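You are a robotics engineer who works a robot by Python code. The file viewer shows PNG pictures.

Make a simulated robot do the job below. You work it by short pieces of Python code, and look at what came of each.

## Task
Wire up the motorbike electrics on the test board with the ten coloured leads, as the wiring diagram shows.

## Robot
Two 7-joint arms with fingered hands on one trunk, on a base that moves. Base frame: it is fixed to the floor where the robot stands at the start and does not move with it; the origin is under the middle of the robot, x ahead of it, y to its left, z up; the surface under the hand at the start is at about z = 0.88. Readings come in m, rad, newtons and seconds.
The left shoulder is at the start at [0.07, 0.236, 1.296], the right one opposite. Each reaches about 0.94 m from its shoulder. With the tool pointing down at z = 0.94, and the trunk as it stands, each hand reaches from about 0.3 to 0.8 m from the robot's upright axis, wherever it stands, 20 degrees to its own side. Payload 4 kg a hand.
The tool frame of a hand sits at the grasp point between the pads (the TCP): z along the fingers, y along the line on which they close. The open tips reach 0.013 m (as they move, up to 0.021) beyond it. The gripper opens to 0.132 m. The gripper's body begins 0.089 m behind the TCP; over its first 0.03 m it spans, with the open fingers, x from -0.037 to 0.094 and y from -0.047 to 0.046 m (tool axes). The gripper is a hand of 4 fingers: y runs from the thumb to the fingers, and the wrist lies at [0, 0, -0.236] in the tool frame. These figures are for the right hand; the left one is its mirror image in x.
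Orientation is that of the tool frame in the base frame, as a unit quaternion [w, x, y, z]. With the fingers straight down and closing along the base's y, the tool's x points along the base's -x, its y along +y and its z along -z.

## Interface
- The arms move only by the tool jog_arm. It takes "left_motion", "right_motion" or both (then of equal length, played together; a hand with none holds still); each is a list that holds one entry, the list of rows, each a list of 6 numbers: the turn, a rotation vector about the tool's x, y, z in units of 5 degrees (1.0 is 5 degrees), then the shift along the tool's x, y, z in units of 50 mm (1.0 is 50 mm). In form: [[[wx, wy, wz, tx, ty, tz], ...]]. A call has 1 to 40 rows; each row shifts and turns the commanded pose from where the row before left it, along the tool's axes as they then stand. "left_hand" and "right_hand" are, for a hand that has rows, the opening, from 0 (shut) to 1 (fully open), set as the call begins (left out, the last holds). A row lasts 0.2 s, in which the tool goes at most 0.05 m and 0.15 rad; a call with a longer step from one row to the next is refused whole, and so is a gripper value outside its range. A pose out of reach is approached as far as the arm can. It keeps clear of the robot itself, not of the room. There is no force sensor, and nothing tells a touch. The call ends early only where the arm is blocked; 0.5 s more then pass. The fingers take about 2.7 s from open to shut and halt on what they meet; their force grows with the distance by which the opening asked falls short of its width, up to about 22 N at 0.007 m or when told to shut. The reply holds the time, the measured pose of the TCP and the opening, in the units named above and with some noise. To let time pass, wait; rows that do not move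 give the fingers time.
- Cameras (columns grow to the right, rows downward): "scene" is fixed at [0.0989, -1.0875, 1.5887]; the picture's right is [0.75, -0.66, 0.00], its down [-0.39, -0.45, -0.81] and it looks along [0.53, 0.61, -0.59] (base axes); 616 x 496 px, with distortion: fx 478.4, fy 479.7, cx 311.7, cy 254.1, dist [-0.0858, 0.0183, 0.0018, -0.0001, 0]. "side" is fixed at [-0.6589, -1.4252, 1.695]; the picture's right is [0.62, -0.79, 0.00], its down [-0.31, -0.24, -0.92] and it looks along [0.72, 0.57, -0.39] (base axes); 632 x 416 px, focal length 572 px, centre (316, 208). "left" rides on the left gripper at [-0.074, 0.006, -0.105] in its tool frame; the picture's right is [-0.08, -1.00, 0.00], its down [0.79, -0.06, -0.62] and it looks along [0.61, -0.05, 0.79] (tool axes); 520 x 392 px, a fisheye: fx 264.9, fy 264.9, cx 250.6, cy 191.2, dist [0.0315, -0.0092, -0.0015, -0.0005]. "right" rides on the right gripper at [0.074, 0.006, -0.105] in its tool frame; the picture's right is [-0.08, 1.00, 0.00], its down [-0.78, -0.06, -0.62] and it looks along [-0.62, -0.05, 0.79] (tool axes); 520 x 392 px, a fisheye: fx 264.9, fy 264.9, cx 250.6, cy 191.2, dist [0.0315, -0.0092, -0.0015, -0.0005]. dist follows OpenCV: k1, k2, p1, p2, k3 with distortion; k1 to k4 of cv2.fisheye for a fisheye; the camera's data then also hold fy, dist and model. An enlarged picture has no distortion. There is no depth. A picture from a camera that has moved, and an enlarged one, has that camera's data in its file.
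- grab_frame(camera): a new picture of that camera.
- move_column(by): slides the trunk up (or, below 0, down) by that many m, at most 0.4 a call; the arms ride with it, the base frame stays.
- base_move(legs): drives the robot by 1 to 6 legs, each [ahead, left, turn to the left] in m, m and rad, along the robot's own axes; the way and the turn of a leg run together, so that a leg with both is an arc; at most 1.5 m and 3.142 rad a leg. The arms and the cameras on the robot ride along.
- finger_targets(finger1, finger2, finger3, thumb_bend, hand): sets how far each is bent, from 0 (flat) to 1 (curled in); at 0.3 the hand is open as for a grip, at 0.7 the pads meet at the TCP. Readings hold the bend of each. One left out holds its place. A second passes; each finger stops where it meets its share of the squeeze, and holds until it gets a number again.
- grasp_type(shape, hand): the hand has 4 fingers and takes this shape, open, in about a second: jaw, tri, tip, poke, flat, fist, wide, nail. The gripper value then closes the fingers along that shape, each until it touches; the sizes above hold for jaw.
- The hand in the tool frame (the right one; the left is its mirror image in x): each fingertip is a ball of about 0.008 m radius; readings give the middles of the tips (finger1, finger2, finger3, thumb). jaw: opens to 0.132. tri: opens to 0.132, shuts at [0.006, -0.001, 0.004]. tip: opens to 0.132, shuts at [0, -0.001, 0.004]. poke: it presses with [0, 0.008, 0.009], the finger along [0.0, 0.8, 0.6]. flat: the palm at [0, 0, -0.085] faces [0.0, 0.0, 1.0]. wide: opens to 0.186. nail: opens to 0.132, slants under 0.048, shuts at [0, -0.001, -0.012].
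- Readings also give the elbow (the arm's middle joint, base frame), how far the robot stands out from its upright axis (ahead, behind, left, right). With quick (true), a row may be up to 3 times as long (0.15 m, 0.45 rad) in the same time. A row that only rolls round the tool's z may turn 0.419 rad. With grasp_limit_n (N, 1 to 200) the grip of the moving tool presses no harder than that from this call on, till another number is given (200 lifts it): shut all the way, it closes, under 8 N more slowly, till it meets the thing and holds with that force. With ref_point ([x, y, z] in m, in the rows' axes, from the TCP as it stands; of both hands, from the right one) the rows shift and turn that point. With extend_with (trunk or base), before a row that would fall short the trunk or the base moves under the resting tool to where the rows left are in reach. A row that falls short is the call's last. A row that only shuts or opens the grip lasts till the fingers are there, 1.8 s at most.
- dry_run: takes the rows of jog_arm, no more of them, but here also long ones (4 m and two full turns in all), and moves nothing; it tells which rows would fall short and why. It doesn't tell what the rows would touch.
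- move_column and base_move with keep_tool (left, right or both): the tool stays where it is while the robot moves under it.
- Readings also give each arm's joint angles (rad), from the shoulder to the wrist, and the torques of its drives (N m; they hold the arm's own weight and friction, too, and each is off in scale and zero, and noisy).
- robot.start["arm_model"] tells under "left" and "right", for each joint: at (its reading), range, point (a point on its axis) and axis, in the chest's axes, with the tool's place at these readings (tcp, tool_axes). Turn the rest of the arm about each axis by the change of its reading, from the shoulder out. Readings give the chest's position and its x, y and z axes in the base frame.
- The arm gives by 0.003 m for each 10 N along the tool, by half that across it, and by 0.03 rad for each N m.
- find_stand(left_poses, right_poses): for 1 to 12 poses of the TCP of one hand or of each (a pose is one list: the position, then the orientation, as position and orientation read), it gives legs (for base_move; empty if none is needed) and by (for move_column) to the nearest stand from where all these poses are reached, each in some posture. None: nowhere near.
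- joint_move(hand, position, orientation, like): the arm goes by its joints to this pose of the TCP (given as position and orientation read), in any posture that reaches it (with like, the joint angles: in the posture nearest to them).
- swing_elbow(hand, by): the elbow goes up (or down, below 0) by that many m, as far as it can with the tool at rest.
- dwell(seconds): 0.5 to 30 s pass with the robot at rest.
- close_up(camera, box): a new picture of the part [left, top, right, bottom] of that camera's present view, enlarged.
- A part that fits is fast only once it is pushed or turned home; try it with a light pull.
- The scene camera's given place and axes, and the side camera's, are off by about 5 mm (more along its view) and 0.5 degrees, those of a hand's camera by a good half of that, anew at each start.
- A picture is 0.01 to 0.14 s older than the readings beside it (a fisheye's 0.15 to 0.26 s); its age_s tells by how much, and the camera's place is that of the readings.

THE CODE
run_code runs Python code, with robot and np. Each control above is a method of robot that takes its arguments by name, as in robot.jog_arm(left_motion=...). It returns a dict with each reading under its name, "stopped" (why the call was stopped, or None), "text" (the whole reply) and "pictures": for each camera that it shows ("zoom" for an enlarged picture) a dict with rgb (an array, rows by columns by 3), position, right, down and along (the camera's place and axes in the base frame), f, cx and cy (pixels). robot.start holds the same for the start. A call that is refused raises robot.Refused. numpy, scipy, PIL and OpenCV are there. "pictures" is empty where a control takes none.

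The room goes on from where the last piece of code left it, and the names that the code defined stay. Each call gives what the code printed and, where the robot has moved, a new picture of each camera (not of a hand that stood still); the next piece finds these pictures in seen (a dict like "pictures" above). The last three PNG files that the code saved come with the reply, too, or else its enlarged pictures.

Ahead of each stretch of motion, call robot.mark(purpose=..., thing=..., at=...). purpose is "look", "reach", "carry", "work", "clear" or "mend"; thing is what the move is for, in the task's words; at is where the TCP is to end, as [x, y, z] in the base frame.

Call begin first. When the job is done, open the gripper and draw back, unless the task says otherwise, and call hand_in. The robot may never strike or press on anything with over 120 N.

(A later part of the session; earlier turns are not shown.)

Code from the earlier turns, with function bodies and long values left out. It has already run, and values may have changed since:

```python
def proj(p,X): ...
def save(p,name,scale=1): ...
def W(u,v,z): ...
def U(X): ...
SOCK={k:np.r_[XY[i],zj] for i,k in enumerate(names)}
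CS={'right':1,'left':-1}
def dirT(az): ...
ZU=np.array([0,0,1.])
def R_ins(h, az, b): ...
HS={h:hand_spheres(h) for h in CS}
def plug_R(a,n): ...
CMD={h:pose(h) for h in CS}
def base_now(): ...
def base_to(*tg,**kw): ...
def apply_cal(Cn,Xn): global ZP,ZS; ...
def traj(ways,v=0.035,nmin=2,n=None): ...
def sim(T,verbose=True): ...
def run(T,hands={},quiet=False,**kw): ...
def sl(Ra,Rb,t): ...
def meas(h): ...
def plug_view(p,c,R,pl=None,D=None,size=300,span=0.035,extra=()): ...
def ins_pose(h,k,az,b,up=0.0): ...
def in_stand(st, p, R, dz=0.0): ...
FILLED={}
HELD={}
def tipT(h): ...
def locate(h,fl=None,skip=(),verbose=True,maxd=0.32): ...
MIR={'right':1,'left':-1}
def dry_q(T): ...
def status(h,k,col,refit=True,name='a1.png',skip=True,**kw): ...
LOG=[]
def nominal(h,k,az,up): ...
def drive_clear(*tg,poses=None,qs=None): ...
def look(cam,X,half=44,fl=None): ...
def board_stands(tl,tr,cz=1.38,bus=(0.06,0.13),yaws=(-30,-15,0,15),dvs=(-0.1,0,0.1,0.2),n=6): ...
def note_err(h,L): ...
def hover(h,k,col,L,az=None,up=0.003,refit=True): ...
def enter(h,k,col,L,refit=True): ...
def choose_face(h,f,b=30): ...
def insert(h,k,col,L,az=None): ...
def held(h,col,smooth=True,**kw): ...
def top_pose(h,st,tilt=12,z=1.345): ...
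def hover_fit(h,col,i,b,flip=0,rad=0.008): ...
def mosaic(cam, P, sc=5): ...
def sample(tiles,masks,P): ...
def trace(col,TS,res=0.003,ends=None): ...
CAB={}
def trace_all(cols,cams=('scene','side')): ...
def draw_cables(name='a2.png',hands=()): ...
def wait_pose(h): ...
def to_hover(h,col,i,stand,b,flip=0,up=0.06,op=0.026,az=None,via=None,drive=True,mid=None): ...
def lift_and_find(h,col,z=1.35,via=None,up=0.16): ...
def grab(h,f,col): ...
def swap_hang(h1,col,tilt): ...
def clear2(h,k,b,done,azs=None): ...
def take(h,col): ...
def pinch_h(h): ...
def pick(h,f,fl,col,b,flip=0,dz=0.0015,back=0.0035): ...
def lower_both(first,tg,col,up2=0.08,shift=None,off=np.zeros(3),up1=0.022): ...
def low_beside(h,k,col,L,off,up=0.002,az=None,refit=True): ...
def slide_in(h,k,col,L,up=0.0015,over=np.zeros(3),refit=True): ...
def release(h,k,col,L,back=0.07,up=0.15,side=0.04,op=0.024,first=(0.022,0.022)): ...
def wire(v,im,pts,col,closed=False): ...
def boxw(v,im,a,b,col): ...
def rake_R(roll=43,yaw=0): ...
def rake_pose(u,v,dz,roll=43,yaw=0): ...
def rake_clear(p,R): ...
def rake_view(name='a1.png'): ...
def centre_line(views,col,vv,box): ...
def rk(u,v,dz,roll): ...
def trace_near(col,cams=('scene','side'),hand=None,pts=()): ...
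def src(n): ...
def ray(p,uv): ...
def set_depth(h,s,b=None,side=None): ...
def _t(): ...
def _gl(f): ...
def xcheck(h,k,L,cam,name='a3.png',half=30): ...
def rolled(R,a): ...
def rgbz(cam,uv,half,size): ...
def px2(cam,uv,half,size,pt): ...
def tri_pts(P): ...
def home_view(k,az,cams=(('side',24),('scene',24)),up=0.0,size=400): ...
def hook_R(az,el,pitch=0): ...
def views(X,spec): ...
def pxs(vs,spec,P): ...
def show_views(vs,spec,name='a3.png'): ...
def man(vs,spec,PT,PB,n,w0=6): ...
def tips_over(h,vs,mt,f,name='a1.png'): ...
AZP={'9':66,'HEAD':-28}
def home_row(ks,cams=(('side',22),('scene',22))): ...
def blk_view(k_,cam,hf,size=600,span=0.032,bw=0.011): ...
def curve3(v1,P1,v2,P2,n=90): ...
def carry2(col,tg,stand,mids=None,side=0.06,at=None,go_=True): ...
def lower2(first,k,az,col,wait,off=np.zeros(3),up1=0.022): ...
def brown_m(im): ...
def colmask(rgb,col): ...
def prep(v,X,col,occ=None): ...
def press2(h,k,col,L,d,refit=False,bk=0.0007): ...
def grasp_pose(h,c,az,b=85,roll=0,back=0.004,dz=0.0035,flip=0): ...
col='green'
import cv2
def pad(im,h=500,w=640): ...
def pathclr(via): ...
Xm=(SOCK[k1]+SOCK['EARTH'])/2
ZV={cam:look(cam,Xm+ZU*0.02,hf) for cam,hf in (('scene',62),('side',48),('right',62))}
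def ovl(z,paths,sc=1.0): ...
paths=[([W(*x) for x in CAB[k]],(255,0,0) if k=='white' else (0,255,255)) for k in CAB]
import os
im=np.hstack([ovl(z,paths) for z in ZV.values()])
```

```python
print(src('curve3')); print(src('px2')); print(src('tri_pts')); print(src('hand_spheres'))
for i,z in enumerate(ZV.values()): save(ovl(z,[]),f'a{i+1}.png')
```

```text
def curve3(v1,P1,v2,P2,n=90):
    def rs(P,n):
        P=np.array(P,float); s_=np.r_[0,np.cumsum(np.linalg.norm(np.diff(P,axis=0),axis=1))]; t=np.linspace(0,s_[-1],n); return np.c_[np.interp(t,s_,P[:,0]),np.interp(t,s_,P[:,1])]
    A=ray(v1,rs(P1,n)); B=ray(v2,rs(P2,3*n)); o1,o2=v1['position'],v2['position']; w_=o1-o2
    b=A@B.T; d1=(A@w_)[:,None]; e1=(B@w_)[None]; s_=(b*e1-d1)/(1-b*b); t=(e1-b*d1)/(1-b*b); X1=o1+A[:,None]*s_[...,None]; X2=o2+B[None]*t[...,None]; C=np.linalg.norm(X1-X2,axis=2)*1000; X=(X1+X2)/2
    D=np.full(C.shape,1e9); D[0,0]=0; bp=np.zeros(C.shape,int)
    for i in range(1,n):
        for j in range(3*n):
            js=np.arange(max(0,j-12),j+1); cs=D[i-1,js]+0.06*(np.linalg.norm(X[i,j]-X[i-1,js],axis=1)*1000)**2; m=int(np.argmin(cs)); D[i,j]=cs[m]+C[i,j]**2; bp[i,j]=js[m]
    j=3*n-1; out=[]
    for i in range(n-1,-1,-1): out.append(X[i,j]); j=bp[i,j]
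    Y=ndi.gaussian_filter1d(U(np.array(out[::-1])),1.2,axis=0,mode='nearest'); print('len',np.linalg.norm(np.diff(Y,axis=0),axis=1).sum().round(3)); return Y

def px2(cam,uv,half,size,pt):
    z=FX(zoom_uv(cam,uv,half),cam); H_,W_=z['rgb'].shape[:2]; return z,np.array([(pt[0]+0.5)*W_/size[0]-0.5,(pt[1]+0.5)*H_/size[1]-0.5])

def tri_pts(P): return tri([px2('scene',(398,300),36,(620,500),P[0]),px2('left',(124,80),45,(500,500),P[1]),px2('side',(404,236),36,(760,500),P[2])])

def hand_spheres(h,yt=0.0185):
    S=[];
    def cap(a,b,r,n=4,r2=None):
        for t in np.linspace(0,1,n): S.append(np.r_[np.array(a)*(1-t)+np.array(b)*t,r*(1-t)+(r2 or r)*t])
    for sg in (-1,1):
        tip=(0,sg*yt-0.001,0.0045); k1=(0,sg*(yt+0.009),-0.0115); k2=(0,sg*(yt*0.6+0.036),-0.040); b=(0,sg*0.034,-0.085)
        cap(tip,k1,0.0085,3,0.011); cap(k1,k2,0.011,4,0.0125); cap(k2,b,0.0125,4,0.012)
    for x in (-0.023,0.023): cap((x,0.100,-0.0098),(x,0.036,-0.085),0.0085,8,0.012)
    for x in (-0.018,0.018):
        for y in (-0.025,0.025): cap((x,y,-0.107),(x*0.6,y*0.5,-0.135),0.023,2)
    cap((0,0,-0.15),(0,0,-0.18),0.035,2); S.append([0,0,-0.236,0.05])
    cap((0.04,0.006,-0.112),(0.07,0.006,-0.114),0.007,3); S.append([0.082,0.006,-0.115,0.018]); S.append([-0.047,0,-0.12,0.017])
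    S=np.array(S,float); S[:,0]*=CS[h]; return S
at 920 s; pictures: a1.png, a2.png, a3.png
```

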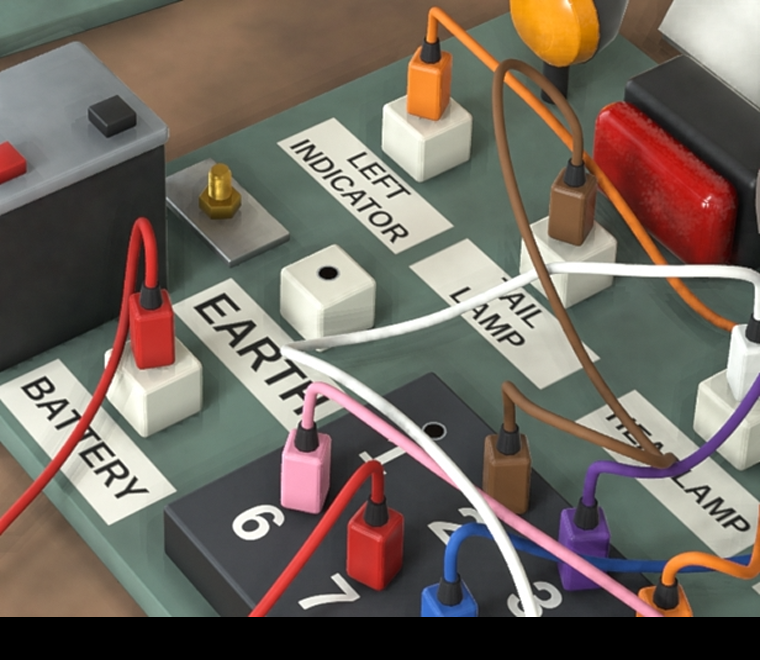

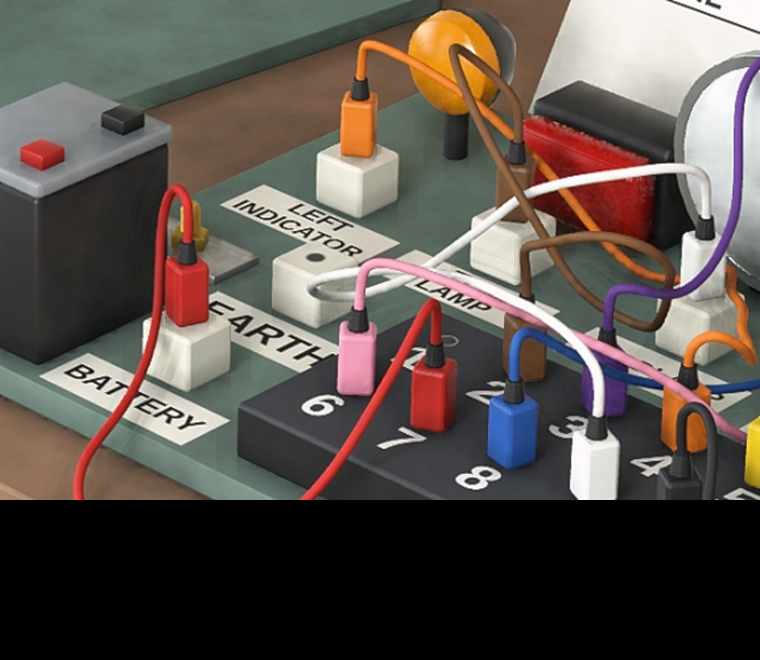

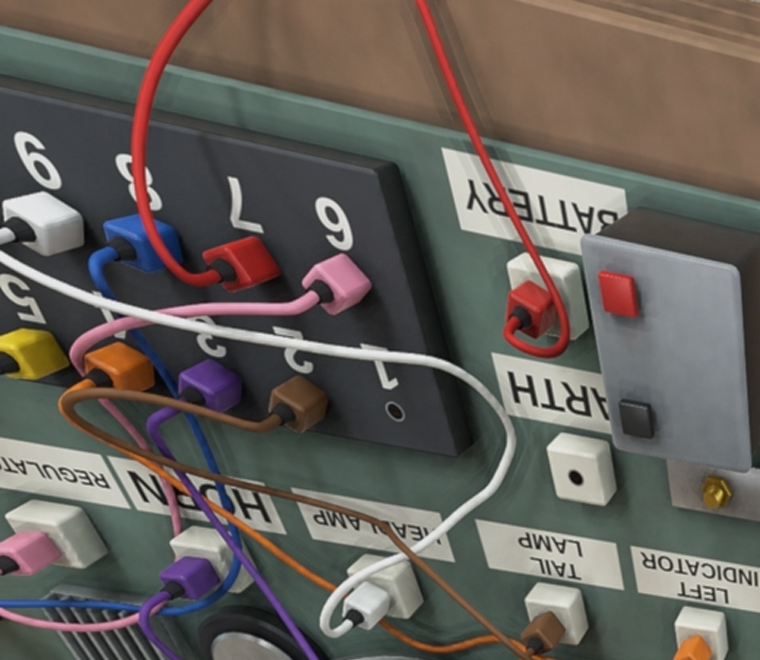

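```python
def pz_(cam,P): s=760/ZV[cam]['rgb'].shape[1]; return (np.array(P,float)+0.5)/s-0.5
wS=[(597,418),(598,385),(580,348),(550,320),(510,299),(460,281),(400,271),(350,273),(320,279),(310,289),(325,297),(360,294),(410,277),(450,250),(490,215),(530,192),(590,176),(660,168),(700,175),(707,215)]
wR=[(8,235),(-3,246),(5,262),(60,288),(130,312),(220,333),(320,348),(400,357),(445,367),(490,400),(511,440),(495,485),(450,520),(400,557),(350,582),(328,612),(333,632),(348,624)]
Yw=curve3(ZV['right'],pz_('right',wR),ZV['side'],pz_('side',wS))
bS=[(527,298),(527,255),(545,240),(600,236),(650,250),(668,280),(665,315),(650,327),(610,310),(570,275),(530,220),(495,155),(465,95),(457,70)]
bR=[(277,415),(260,427),(210,418),(150,398),(90,392),(65,403),(75,423),(130,450),(210,478),(300,500),(370,522),(410,555),(470,610),(520,660)]
Yb=curve3(ZV['right'],pz_('right',bR),ZV['side'],pz_('side',bS))
print(np.round(Yw[::5]-[0,0,ZS],3).tolist()); print(np.round(Yb[::6]-[0,0,ZS],3).tolist())
pp=[([W(*x) for x in Yw],(255,0,0)),([W(*x) for x in Yb],(0,255,255))]
save(ovl(ZV['scene'],pp),'a1.png')
```

```text
len 0.362
len 0.321
[[0.596, -0.669, 0.035], [0.601, -0.657, 0.051], [0.604, -0.643, 0.052], [0.606, -0.627, 0.053], [0.608, -0.612, 0.052], [0.609, -0.597, 0.05], [0.61, -0.581, 0.047], [0.611, -0.565, 0.043], [0.611, -0.549, 0.036], [0.613, -0.534, 0.028], [0.619, -0.522, 0.016], [0.632, -0.513, 0.006], [0.652, -0.513, -0.0], [0.671, -0.525, 0.007], [0.682, -0.54, 0.024], [0.692, -0.555, 0.04], [0.702, -0.574, 0.051], [0.721, -0.593, 0.054]]
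[[0.645, -0.597, 0.033], [0.641, -0.602, 0.054], [0.636, -0.613, 0.063], [0.632, -0.625, 0.07], [0.634, -0.641, 0.074], [0.647, -0.65, 0.069], [0.657, -0.642, 0.062], [0.669, -0.64, 0.044], [0.679, -0.633, 0.029], [0.687, -0.622, 0.015], [0.693, -0.604, 0.009], [0.688, -0.573, 0.028], [0.689, -0.545, 0.053], [0.696, -0.525, 0.067], [0.707, -0.51, 0.072]]
at 920 s; pictures: a1.png
```

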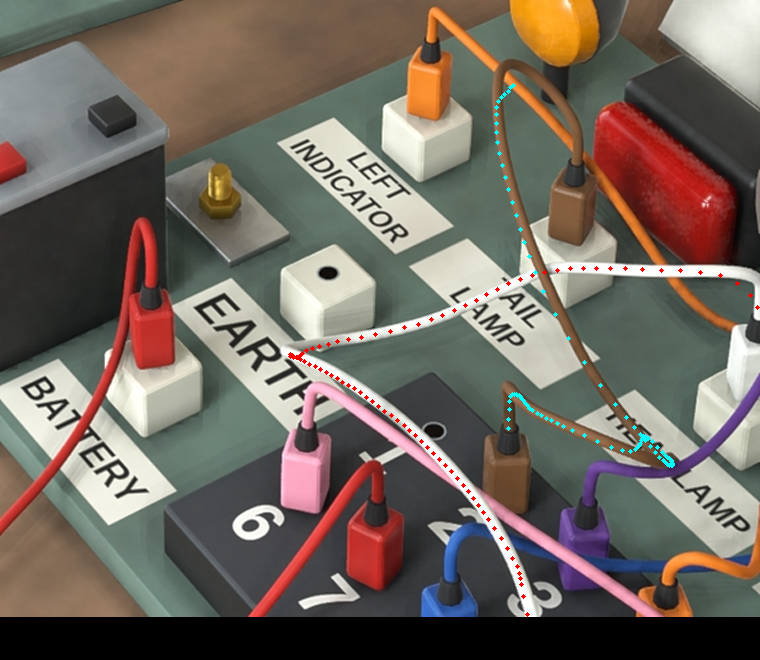

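```python
CAB['white']=Yw; CAB['brown']=Yb
def cab_clear(h,k,az,b=None,up=-0.001,keys=('white','brown','pink','red','orange')):
    p,R=ins_pose(h,k,az,b or HELD[h]['b'],up); P=U(HS[h][:,:3]@R.T+p); r=HS[h][:,3]; out=[]
    for key in keys:
        C=CAB[key]; d=np.linalg.norm(P[:,None]-C[None],axis=2)-r[:,None]-0.002
        dxy=np.linalg.norm(P[:,None,:2]-C[None,:,:2],axis=2); over=dxy<r[:,None]+0.002; low=P[:,None,2]-np.sqrt(np.clip((r[:,None]+0.002)**2-dxy**2,0,None))
        out.append((int(d.min()*1000),int(np.where(over,C[None,:,2]-low,-0.099).max()*1000)))
    return out
for hh,k,azs in (('left','1',range(-130,-79,10)),('left','1',range(-50,71,10)),('right','1',range(-50,121,10)),('right','EARTH',range(80,111,5)),('left','EARTH',range(40,91,10))):
    for az in azs: print(hh,k,az,cab_clear(hh,k,az))
def planview(items,u0=0.54,u1=0.80,v0=-0.70,v1=-0.36,res=0.0005):
    im=np.full((int((u1-u0)/res),int((v1-v0)/res),3),235,np.uint8); px=lambda x:(int((v1-x[1])/res),int((u1-x[0])/res))
    cv2.rectangle(im,px((0.556,-0.447)),px((0.628,-0.388)),(60,60,60),2)
    for k_ in SOCK: cv2.circle(im,px(U(SOCK[k_])),int(0.008/res),(90,90,90),-1); cv2.putText(im,k_,px(U(SOCK[k_])+[0.01,0.008,0]),0,0.4,(0,0,0))
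    cc=dict(white=(150,150,150),brown=(130,80,30),pink=(240,120,180),red=(220,0,0),orange=(255,140,0),blue=(0,60,220),purple=(120,30,180))
    for key,C in CAB.items():
        for i,x in enumerate(C):
            cv2.circle(im,px(x),3,cc[key],-1)
            if key in('white','brown') and i%8==0: cv2.putText(im,str(int((x[2]-ZS)*1000)),px(x+[0.002,-0.002,0]),0,0.35,cc[key] if key!='white' else (0,0,0))
    for h_,p,R in items:
        P=U(HS[h_][:,:3]@R.T+p); r=HS[h_][:,3]
        for x,r_ in zip(P,r):
            lo=(x[2]-r_-ZS)*1000
            if lo<85: cv2.circle(im,px(x),int(r_/res),(0,140,0),1,cv2.LINE_AA); cv2.putText(im,str(int(lo)),px(x+[-0.001,0.003,0]),0,0.33,(0,110,0))
    return im
save(np.hstack([planview([('left',*ins_pose('left','1',-102,31,-0.001))]),planview([('right',*ins_pose('right','EARTH',97,31,-0.001))])]),'a1.png')
```

```text
left 1 -130 [(-7, 10), (-4, 7), (29, -99), (-1, 23), (8, -8)]
left 1 -120 [(-7, 12), (-7, 15), (24, -99), (-5, 13), (19, -99)]
left 1 -110 [(-8, 11), (-9, 20), (19, -99), (5, -11), (37, -99)]
left 1 -100 [(-7, 15), (-9, 23), (13, -99), (15, -99), (45, -99)]
left 1 -90 [(-10, 19), (-10, 25), (7, -99), (24, -99), (42, -99)]
left 1 -80 [(-12, 21), (-5, 25), (0, -1), (18, -26), (41, -99)]
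left 1 -50 [(-6, 23), (18, -99), (-9, 21), (3, -5), (54, -99)]
left 1 -40 [(-10, 21), (17, -99), (-11, 20), (4, -6), (49, -99)]
left 1 -30 [(-11, 20), (13, -99), (-13, 19), (6, -9), (32, -99)]
left 1 -20 [(-10, 16), (2, -99), (-10, 16), (9, -14), (14, -99)]
left 1 -10 [(-7, 44), (-7, 34), (-5, 10), (14, -22), (0, 0)]
left 1 0 [(-2, 29), (-3, 28), (-1, 29), (21, -31), (2, -99)]
left 1 10 [(-9, 13), (-8, 48), (-7, 26), (26, -41), (11, -99)]
left 1 20 [(-1, 1), (-12, 53), (-5, 7), (33, -48), (5, 29)]
left 1 30 [(-4, 6), (-7, 43), (3, -4), (40, -56), (2, -21)]
left 1 40 [(-8, 12), (-10, 30), (9, -16), (43, -47), (-4, 7)]
left 1 50 [(-11, 16), (-9, 18), (1, -8), (35, -45), (-3, 3)]
left 1 60 [(-11, 19), (-2, 4), (-5, 11), (28, -49), (-2, 2)]
left 1 70 [(-10, 22), (4, -6), (-9, 17), (20, -39), (0, 0)]
right 1 -50 [(-6, 23), (-5, 29), (-9, 21), (13, -54), (-4, 6)]
right 1 -40 [(-10, 21), (6, 30), (-11, 20), (8, -19), (3, -99)]
right 1 -30 [(-11, 20), (13, -99), (-13, 19), (7, -9), (16, -99)]
right 1 -20 [(-10, 16), (8, -99), (-10, 16), (9, -14), (30, -99)]
right 1 -10 [(-7, 11), (3, -99), (-5, 10), (14, -28), (46, -99)]
right 1 0 [(0, -3), (-1, 24), (-1, 3), (5, -40), (53, -99)]
right 1 10 [(4, -10), (-7, 28), (5, -10), (-4, 13), (47, -99)]
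right 1 20 [(0, 0), (-12, 27), (11, -22), (-5, 23), (44, -99)]
right 1 30 [(-4, 5), (-7, 22), (17, -30), (-5, 7), (44, -99)]
right 1 40 [(-8, 12), (0, 0), (9, -23), (-1, 1), (47, -99)]
right 1 50 [(-11, 16), (6, -7), (1, -8), (5, -11), (52, -99)]
right 1 60 [(-11, 19), (3, -3), (-5, 11), (20, -29), (49, -99)]
right 1 70 [(-10, 22), (5, -6), (-9, 17), (14, -20), (46, -99)]
right 1 80 [(-8, 23), (2, -4), (-10, 21), (8, -11), (32, -97)]
right 1 90 [(-9, 24), (-3, 5), (-11, 21), (4, -5), (22, -45)]
right 1 100 [(-12, 23), (-7, 14), (-12, 19), (4, -9), (21, -28)]
right 1 110 [(-10, 20), (-9, 19), (-9, 17), (8, -25), (28, -41)]
right 1 120 [(-7, 22), (-9, 23), (-7, 9), (13, -21), (34, -64)]
right EARTH 80 [(14, -30), (-11, 37), (13, -22), (4, -6), (22, -99)]
right EARTH 85 [(19, -26), (-10, 36), (20, -99), (7, -11), (18, -99)]
right EARTH 90 [(14, -19), (-9, 33), (19, -99), (13, -24), (15, -99)]
right EARTH 95 [(10, -15), (-9, 29), (15, -99), (15, -26), (12, -99)]
right EARTH 100 [(7, -8), (-8, 26), (11, -99), (17, -27), (10, -99)]
right EARTH 105 [(1, -2), (-7, 21), (7, -99), (20, -29), (7, -99)]
right EARTH 110 [(-3, 3), (-4, 12), (3, -99), (24, -99), (6, -99)]
left EARTH 40 [(4, 46), (-7, 14), (23, -72), (22, -58), (25, -99)]
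left EARTH 50 [(-5, 26), (-6, 18), (11, -28), (16, -25), (15, -20)]
left EARTH 60 [(-3, 9), (-4, 31), (3, -3), (13, -23), (9, -15)]
left EARTH 70 [(4, -8), (-9, 36), (7, -8), (14, -99), (1, -2)]
left EARTH 80 [(13, -19), (-11, 37), (20, -99), (18, -99), (0, 1)]
left EARTH 90 [(20, -30), (-9, 33), (38, -99), (23, -99), (-1, 3)]
at 920 s; pictures: a1.png
```

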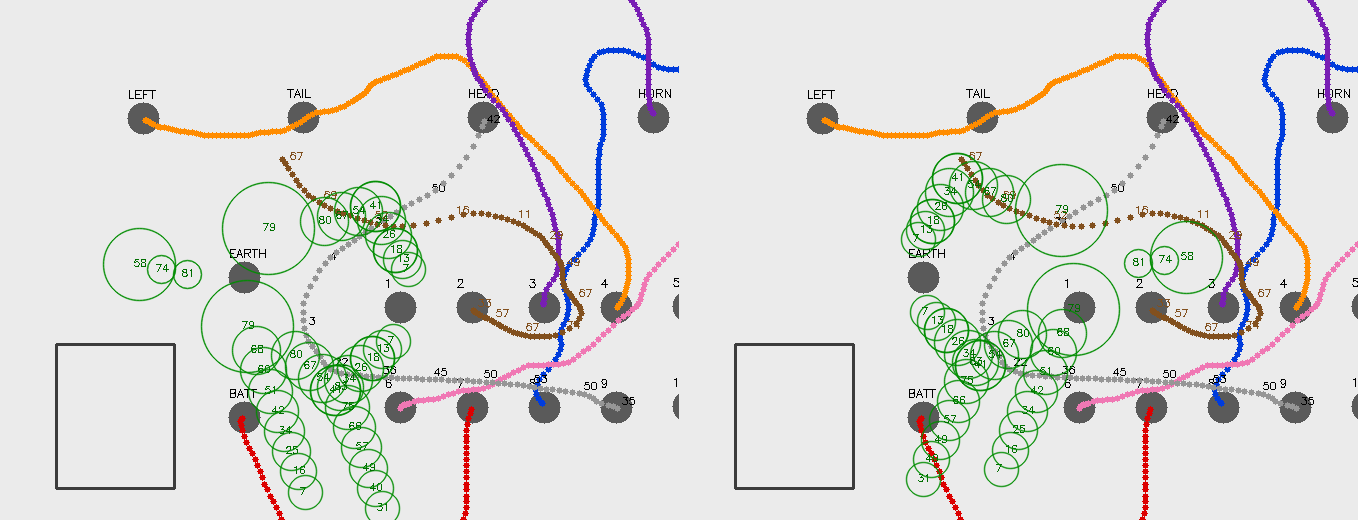

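```python
stand=board_stands(('1',-104),('EARTH',101),bus=(0.12,0.15),yaws=(-15,-8,0,8),dvs=(-0.1,-0.05,0,0.05,0.1,0.15),n=10)
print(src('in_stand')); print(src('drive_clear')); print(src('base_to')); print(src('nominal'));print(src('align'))
```

```text
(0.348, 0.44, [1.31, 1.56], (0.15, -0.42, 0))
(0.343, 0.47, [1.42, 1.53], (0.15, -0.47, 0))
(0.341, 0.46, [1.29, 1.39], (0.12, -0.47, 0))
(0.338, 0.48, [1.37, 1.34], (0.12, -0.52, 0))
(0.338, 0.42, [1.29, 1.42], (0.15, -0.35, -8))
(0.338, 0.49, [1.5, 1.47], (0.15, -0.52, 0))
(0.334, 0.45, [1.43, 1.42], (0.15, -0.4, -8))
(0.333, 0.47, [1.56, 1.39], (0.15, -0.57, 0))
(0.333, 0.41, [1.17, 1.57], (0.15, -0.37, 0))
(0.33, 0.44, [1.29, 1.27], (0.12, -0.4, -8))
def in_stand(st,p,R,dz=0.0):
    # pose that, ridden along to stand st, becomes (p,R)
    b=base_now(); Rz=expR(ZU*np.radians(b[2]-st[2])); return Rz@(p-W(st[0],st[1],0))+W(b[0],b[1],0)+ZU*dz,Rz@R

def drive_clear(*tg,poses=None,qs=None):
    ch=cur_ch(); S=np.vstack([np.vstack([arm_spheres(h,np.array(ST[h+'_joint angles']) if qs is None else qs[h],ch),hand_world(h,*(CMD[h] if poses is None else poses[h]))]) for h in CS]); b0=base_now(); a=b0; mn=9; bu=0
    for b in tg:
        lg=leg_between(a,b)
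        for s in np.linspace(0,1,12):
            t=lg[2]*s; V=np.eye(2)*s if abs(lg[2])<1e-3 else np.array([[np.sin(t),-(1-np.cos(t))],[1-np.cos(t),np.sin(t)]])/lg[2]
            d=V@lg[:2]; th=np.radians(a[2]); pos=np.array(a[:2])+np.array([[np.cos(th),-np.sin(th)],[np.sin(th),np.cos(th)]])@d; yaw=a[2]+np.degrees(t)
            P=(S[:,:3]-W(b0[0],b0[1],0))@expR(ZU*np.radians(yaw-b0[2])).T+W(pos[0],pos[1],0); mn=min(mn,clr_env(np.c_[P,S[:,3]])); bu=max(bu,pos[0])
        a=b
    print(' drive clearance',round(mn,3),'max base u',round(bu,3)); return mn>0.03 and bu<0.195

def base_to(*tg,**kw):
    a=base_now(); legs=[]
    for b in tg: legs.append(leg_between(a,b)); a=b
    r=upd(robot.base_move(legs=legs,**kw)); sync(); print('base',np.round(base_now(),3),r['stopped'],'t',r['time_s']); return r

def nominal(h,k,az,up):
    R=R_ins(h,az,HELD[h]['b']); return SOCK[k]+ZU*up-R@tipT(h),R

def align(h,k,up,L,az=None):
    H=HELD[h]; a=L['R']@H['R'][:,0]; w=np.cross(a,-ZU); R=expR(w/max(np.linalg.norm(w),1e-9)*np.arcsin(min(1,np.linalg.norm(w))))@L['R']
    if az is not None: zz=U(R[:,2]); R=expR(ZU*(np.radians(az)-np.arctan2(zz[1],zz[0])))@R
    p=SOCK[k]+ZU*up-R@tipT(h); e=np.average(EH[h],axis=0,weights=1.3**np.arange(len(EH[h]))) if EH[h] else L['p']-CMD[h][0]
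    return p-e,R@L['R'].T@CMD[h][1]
at 920 s; pictures: none, as the robot has not moved
```

```python
stand=(0.15,-0.47,0)
tg={'left':nominal('left','1',-100,0.20),'right':(W(0.63,-0.765,ZS+0.235),R_ins('right',75,31))}
carry2(col,tg,stand,at=nominal('left','1',-104,0)[0],go_=False)
carry2(col,tg,stand,mids={'left':-ZU*0.04,'right':ZU*0.02},side=0.05,at=nominal('left','1',-104,0)[0],go_=False)
tgs={h_:in_stand(stand,*tg[h_]) for h_ in CS}; print({h_:U(tgs[h_][0]) for h_ in CS},{h_:U(CMD[h_][0]) for h_ in CS})
```

```text
sim right jm,arm,hand,err [0.228 0.305 0.221 0.   ] [ 1.82  1.34 -1.72  1.99 -1.18  0.41 -0.56]
 sim left jm,arm,hand,err [0.467 0.091 0.087 0.   ] [ 1.73  0.38 -1.67  1.72 -0.99  0.32 -0.28]
 sim rows 12 pair 0.132
 span 0.333
 bearing of other plug from right [20, 26, 28, 29, 28, 26, 24, 22, 18, 15, 12, 11]
 bearing of other plug from left [-21, -12, -6, -1, 2, 4, 5, 5, 6, 6, 6, 6]
 sim right jm,arm,hand,err [0.22  0.306 0.221 0.   ] [ 1.82  1.34 -1.71  1.99 -1.18  0.41 -0.56]
 sim left jm,arm,hand,err [0.464 0.096 0.085 0.   ] [ 1.72  0.38 -1.67  1.72 -0.99  0.32 -0.29]
 sim rows 12 pair 0.133
 span 0.335
 bearing of other plug from right [21, 27, 30, 30, 28, 25, 23, 20, 17, 14, 12, 11]
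 bearing of other plug from left [-20, -10, -2, 2, 4, 5, 5, 5, 6, 6, 6, 6]
{'right': array([ 0.3814, -0.4316,  1.1516]), 'left': array([ 0.515 , -0.2708,  1.1452])} {'right': array([ 0.5588, -0.2696,  1.32  ]), 'left': array([ 0.5991, -0.2462,  0.9817])}
at 920 s; pictures: none, as the robot has not moved
```

```python
T=traj({h_:[((CMD[h_][0]+tgs[h_][0])/2-dirT(base_now()[2]+90)*MIR[h_]*0.05,sl(CMD[h_][1],tgs[h_][1],0.6)),tgs[h_]] for h_ in CS},v=0.03); rep,pair=sim(T)
if dry_q(T) and pair>0.05:
    robot.mark(purpose='carry',thing='green lead',at=[float(x) for x in nominal('left','1',-104,0)[0]]); run(T)
    b=base_now(); legs=[(0.125,-0.17,-16),stand]
    print(drive_clear(stand))
    if drive_clear(*legs): base_to(*legs)
```

```text
sim right jm,arm,hand,err [0.235 0.303 0.221 0.   ] [ 1.81  1.34 -1.7   1.99 -1.19  0.41 -0.56]
 sim left jm,arm,hand,err [0.465 0.092 0.085 0.   ] [ 1.73  0.38 -1.67  1.72 -0.99  0.32 -0.28]
 sim rows 14 pair 0.13
 ran right t 923.8 err [-0.7 -4.2 -4.3] 0.36 open 0.0107 q [ 2.17  1.32 -2.12  2.   -1.07  0.45 -0.53]
 ran left t 923.8 err [-1.7 -0.1  0.5] 0.38 open 0.0082 q [ 1.99  0.33 -2.03  1.78 -0.62  0.44 -0.1 ]
 drive clearance 0.128 max base u 0.163
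True
 drive clearance 0.128 max base u 0.163
base [ 0.143 -0.469 -0.299] None t 928.1
at 928 s; pictures: scene, right, left, side
```

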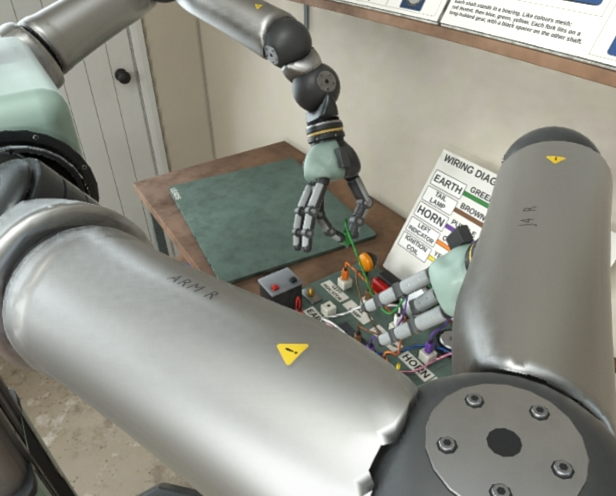

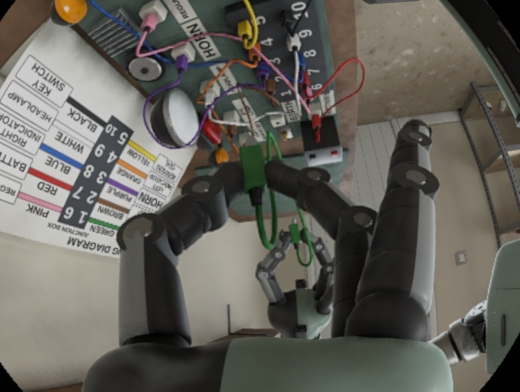

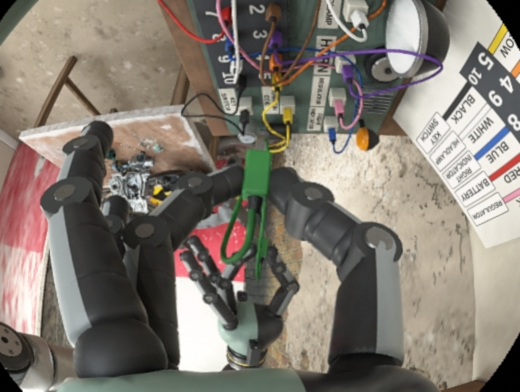

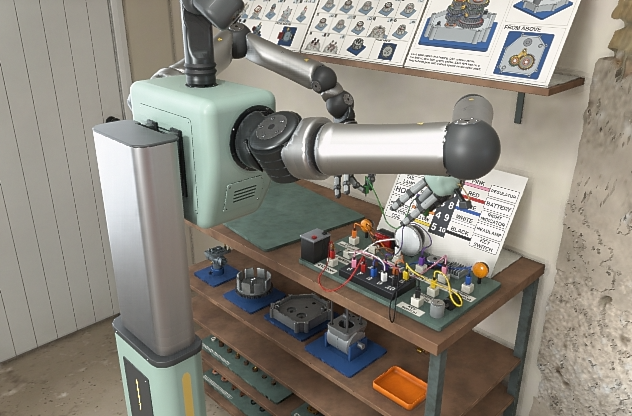

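```python
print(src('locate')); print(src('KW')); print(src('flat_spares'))
for h_ in CS:
    try:
        L=locate(h_); print(h_,'off',np.round(U(meas(h_)[0]-L['p'])*1000,1),len(L['ob']))
    except Exception as e: print(h_,e)
```

```text
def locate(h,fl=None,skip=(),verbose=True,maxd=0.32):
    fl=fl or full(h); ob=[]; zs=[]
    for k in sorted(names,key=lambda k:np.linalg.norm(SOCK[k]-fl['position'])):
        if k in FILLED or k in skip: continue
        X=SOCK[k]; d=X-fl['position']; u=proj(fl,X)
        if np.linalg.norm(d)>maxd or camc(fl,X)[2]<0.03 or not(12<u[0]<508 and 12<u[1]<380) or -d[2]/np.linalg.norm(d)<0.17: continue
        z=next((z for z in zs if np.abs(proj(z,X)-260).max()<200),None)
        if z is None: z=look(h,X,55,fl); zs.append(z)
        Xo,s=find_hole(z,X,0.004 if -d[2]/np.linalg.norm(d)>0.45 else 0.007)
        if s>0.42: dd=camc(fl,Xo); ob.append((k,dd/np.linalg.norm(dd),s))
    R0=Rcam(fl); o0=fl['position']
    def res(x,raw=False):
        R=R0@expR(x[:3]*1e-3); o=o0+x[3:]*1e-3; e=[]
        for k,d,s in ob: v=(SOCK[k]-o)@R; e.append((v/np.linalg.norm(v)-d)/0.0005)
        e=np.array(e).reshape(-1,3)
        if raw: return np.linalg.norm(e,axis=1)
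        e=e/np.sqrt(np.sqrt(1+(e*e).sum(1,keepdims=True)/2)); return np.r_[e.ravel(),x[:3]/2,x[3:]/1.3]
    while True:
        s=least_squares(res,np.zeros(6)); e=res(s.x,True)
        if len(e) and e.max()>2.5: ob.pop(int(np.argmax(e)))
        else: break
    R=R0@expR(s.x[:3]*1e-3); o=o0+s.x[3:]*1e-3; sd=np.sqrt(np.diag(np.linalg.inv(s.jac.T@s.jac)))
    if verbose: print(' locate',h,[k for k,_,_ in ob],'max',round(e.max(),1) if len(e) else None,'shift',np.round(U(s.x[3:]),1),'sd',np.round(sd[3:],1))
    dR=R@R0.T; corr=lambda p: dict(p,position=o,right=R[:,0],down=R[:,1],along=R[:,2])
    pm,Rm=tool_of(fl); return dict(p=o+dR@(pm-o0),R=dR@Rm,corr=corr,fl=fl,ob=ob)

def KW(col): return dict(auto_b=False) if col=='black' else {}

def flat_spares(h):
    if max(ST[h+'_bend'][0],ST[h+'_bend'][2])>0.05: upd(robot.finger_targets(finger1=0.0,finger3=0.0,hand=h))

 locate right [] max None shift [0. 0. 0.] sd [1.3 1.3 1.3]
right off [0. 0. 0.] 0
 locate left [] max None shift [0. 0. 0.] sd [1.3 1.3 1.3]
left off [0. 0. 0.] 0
at 928 s; pictures: none, as the robot has not moved
```

```python
for h_ in CS:
    for i in range(2): held(h_,col,verbose=i==1)
pm,Rm=meas('left'); H=HELD['left']; cW=pm+Rm@H['c']; RW=Rm@H['R']
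ims=[plug_view(look(cam,cW,hf),cW,RW,size=400,span=0.03) for cam,hf in (('scene',30),('side',22),('right',30))]
row2=[]
for cam,k_,hf in (('left','4',40),('left','10',40),('right','2',30)):
    z=look(cam,SOCK[k_]+ZU*0.012,hf); ex=[(SOCK[j]+ZU*0.032,(0,255,0)) for j in FILLED]+[(SOCK['1'],(255,0,0))]
    row2.append(plug_view(z,SOCK[k_]+ZU*0.012,plug_R(-ZU,-dirT(AZP.get(k_,0))),size=400,span=0.04,extra=ex))
save(np.vstack([np.hstack(ims),np.hstack(row2)]),'a1.png')
L=locate('right',maxd=0.55)
```

```text
held right b 30.7 side -2.7 pinch [-4.1 -0.4  0.8] tip [12.2 -2.6 26.5] dd -0.6 q [2.9, 2.6, 4.0] 0.7 0.5
 held left b 31.0 side -0.6 pinch [-3.2  0.   0.6] tip [-12.   -1.3  25.6] dd -0.5 q [2.0, 2.1, 2.4] 0.6 0.6
 locate right ['1', 'EARTH'] max 0.3 shift [ 0.  -0.2  0. ] sd [0.8 1.  1. ]
at 928 s; pictures: a1.png
```

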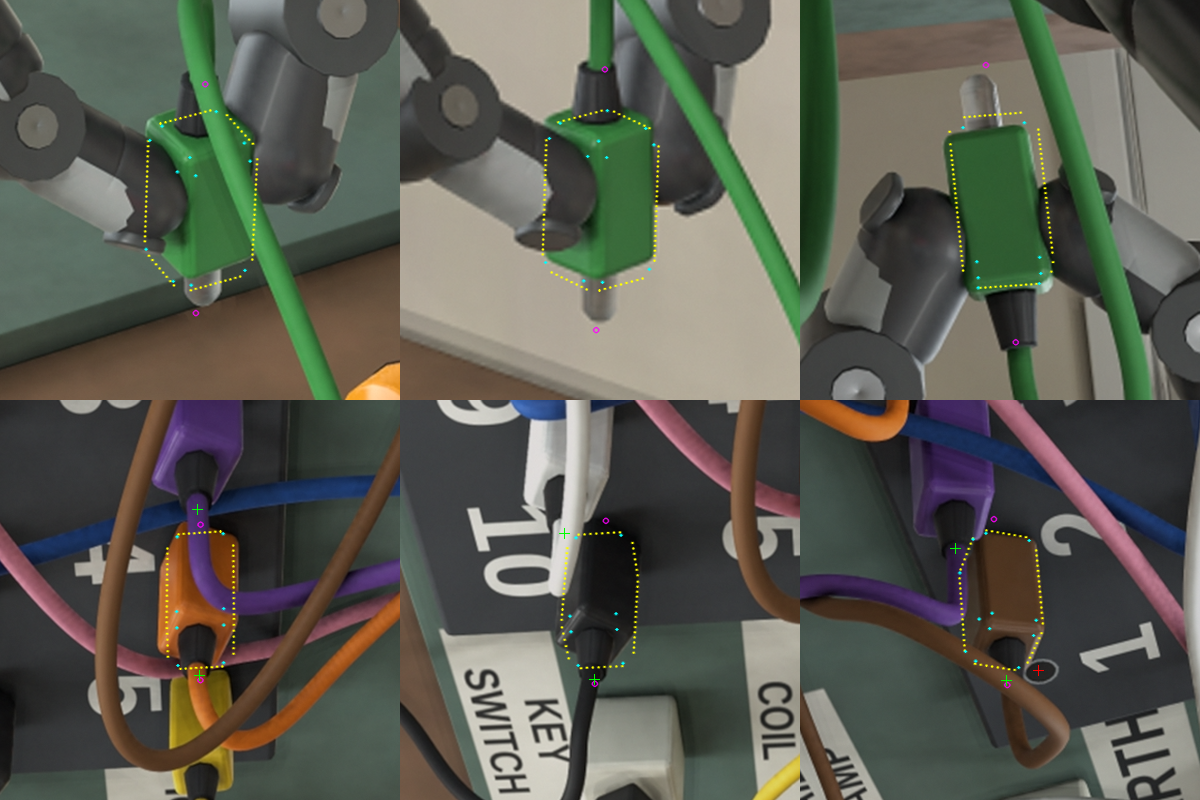

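```python
h='left'; k='1'; az=-104
robot.mark(purpose='carry',thing='green plug to socket 1',at=[float(x) for x in nominal(h,k,az,0.0)[0]])
r=lower2(h,k,az,col,(W(0.63,-0.745,ZS+0.195),R_ins('right',78,31)),up1=0.024)
if r is not None: L=status(h,k,col,skip=False)
```

```text
held right b 28.2 side -2.8 pinch [-3.  -0.3 -1.3] tip [12.5 -2.4 25. ] dd -1.8 q [1.8, 2.7, 4.1] 0.7 0.8
 held left b 32.0 side -0.4 pinch [-3.2  0.   0.7] tip [-12.3  -1.2  25.4] dd -0.4 q [1.8, 2.0, 2.3] 0.6 0.6
 sim left jm,arm,hand,err [0.521 0.151 0.041 0.   ] [ 1.34  0.31 -1.67  1.47 -0.94  0.16 -0.68]
 sim right jm,arm,hand,err [0.313 0.22  0.183 0.   ] [ 1.62  1.29 -1.61  1.95 -1.14  0.35 -0.62]
 sim rows 11 pair 0.155
 ran left t 933.5 err [ 0.7  0.6 -0.4] 0.24 open 0.1055 q [ 1.66  0.22 -2.18  1.56 -0.46  0.33 -0.36]
 ran right t 933.5 err [ 1.5  0.3 -0.1] 0.13 open 0.0848 q [ 2.06  1.26 -2.14  1.99 -0.96  0.4  -0.56]
 held left b 31.1 side -3.3 pinch [-2.6 -0.4 -0.5] tip [-12.6  -2.   24.5] dd -1.7 q [3.1, 3.1, 1.8] 0.7 0.8
  1: up0 23.6 fwd -0.7 lat 0.5 up 24.0 tilt f0.7 l3.2 holes 1 F 0.0
at 934 s; pictures: scene, right, left, side, a1.png
```

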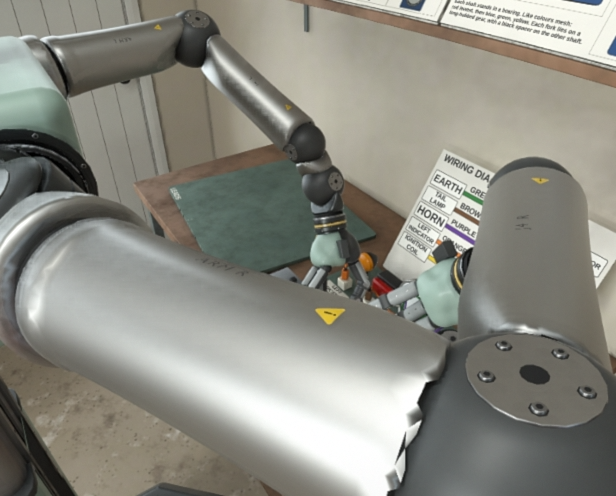

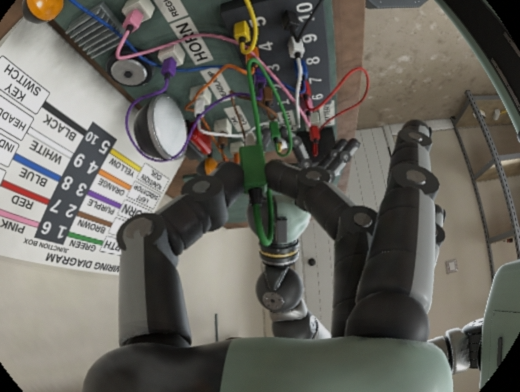

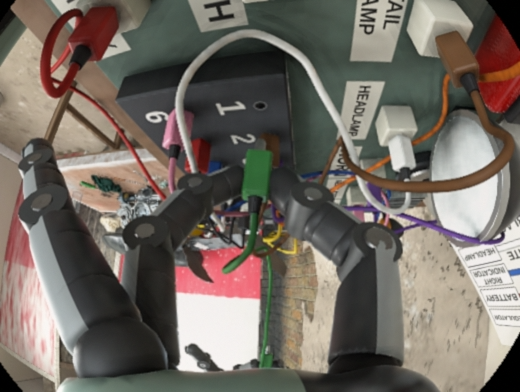

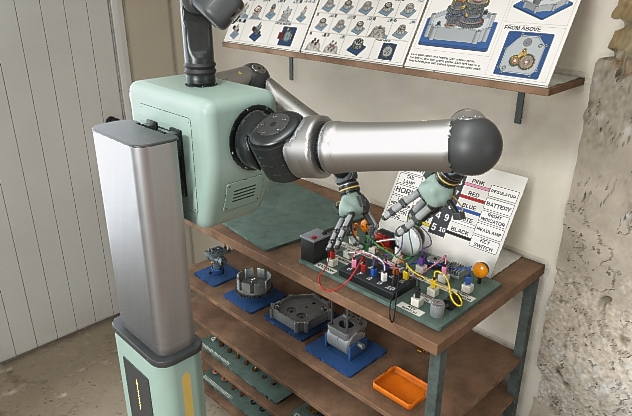

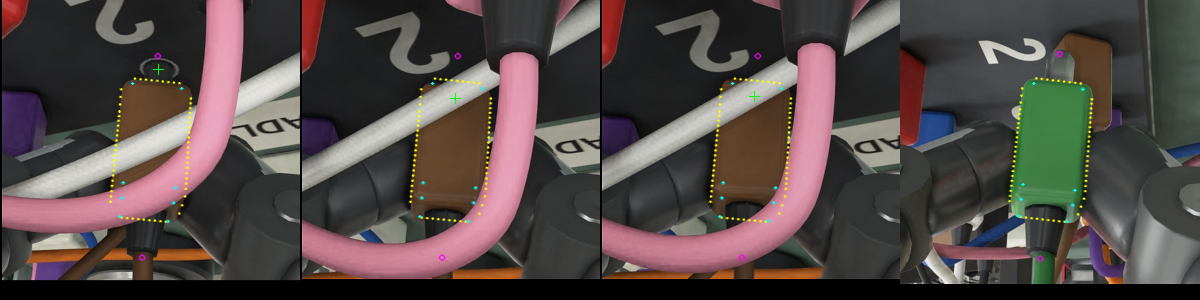

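```python
LOG.clear()
for i in range(3): L=status(h,k,col,skip=False)
tip=L['p']+L['R']@tipT(h); cW=L['p']+L['R']@HELD[h]['c']; RW=L['R']@HELD[h]['R']
ims=[plug_view(look(cam,cW-ZU*0.012,hf),cW,RW,size=500,span=0.05,extra=[(SOCK['1'],(0,255,0))]) for cam,hf in (('side',24),('right',36))]
save(np.hstack(ims),'a2.png')
```

```text
held left b 30.5 side -3.3 pinch [-2.6 -0.3 -0.7] tip [-12.5  -2.   24.4] dd -1.2 q [3.2, 3.2, 1.8] 0.7 0.8
  1: up0 23.7 fwd -0.8 lat 0.5 up 24.2 tilt f1.2 l3.2 holes 1 F 0.0
 held left b 30.1 side -3.3 pinch [-2.6 -0.4 -0.6] tip [-12.4  -2.   24.6] dd -0.8 q [3.0, 3.1, 1.8] 0.7 0.8
  1: up0 23.8 fwd -1.0 lat 0.5 up 24.5 tilt f1.7 l3.3 holes 1 F 0.0
 held left b 29.8 side -3.3 pinch [-2.6 -0.4 -0.7] tip [-12.3  -2.   24.6] dd -0.4 q [3.1, 3.2, 1.8] 0.7 0.8
  1: up0 23.9 fwd -1.2 lat 0.5 up 24.7 tilt f2.0 l3.3 holes 1 F 0.0
at 934 s; pictures: a1.png, a2.png
```

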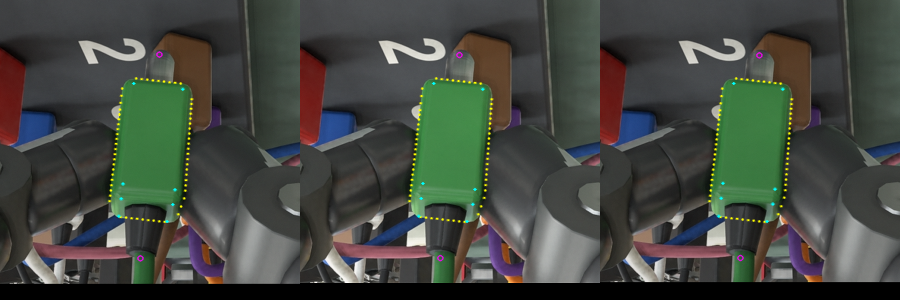

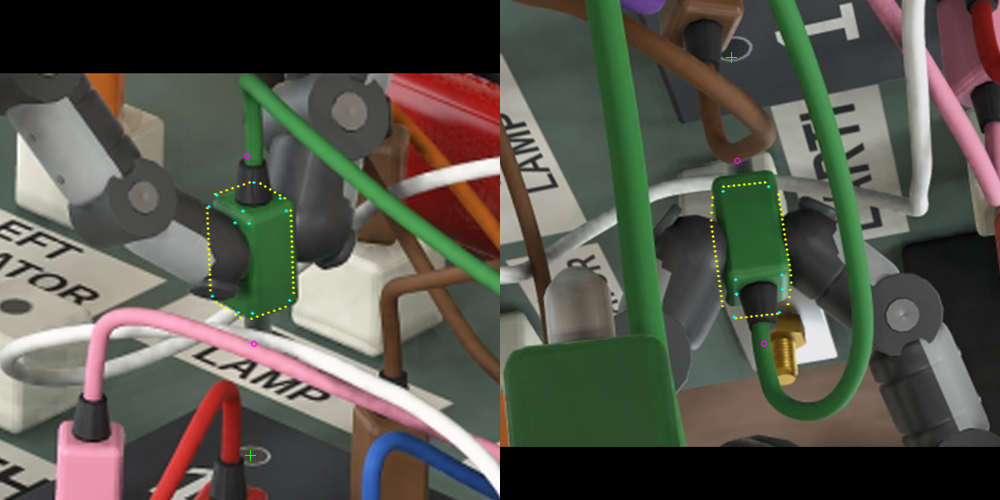

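```python
HELD[h]=set_depth(h,float(tipT(h)@np.array([-0.42*CS[h],0,0.9075])),b=30.5,side=-2.3)
L=status(h,k,col,skip=False,refit=False)
L=hover(h,k,col,L,az=-104)
xcheck(h,k,L,'side',half=20)
```

```text
1: up0 23.9 fwd -1.2 lat 0.5 up 24.7 tilt f1.2 l2.3 holes 1 F 0.0
 held left b 30.2 side -3.6 pinch [-2.5 -0.4 -0.7] tip [-12.5  -2.1  24.5] dd -0.4 q [4.0, 4.2, 1.6] 0.6 0.6
  1: up0 3.8 fwd 0.8 lat 0.5 up 3.3 tilt f0.5 l1.3 holes 1 F 0.0
  errs [[0.1, 1.3, -1.0], [0.4, 0.3, -0.7]]
 xcheck hole off [-0.2 -0.2  0. ] 0.51
 mm/px 0.0463 picture right is [ 0.71 -0.7   0.  ]
at 935 s; pictures: scene, left, side, a1.png, a3.png
```

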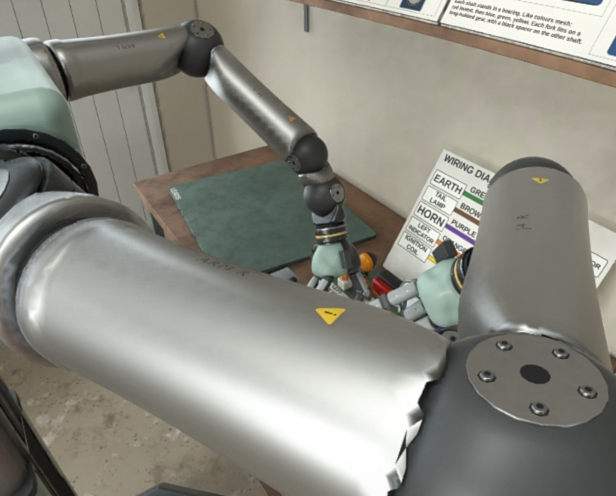

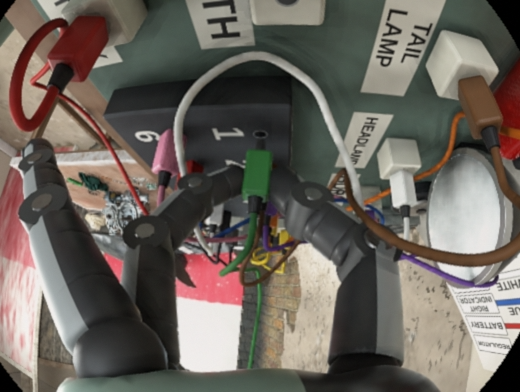

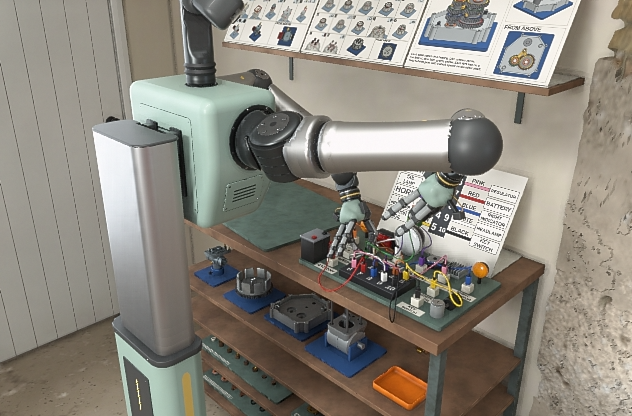

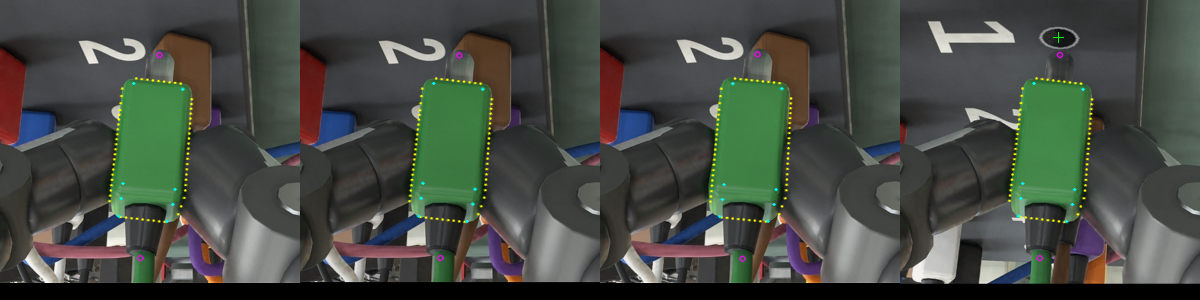

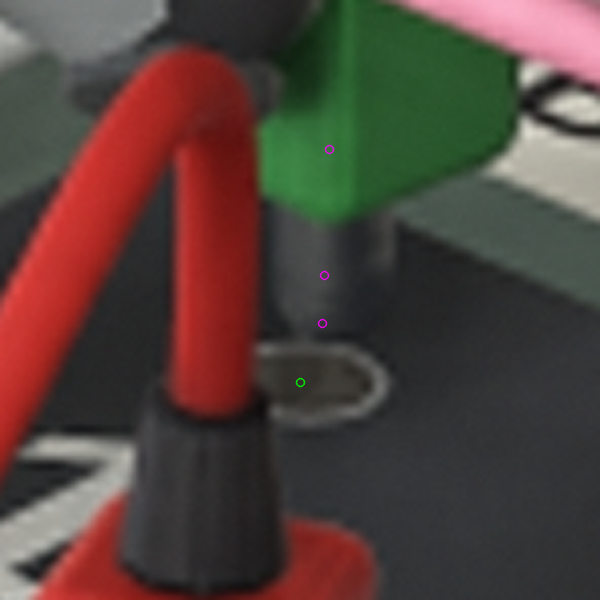

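```python
L=status(h,k,col,skip=False); note_err(h,L); note_err(h,L)
L=enter(h,k,col,L)
save(blk_view('1','side',20),'a2.png')
```

```text
held left b 30.0 side -3.5 pinch [-2.6 -0.4 -0.6] tip [-12.3  -2.   24.6] dd 0.0 q [4.2, 3.9, 1.6] 0.6 0.6
  1: up0 3.9 fwd 0.8 lat 0.5 up 3.3 tilt f0.7 l1.2 holes 1 F 0.0
 held left b 30.2 side -1.9 pinch [-2.  -0.4 -1.1] tip [-12.5  -1.3  23.8] dd -0.6 q [4.2, 4.1, 2.0] 0.6 0.6
  1: up0 -3.6 fwd 0.4 lat -0.9 up -3.9 tilt f-0.1 l-1.2 holes 0 F 3.6
at 936 s; pictures: scene, left, side, a1.png, a2.png
```

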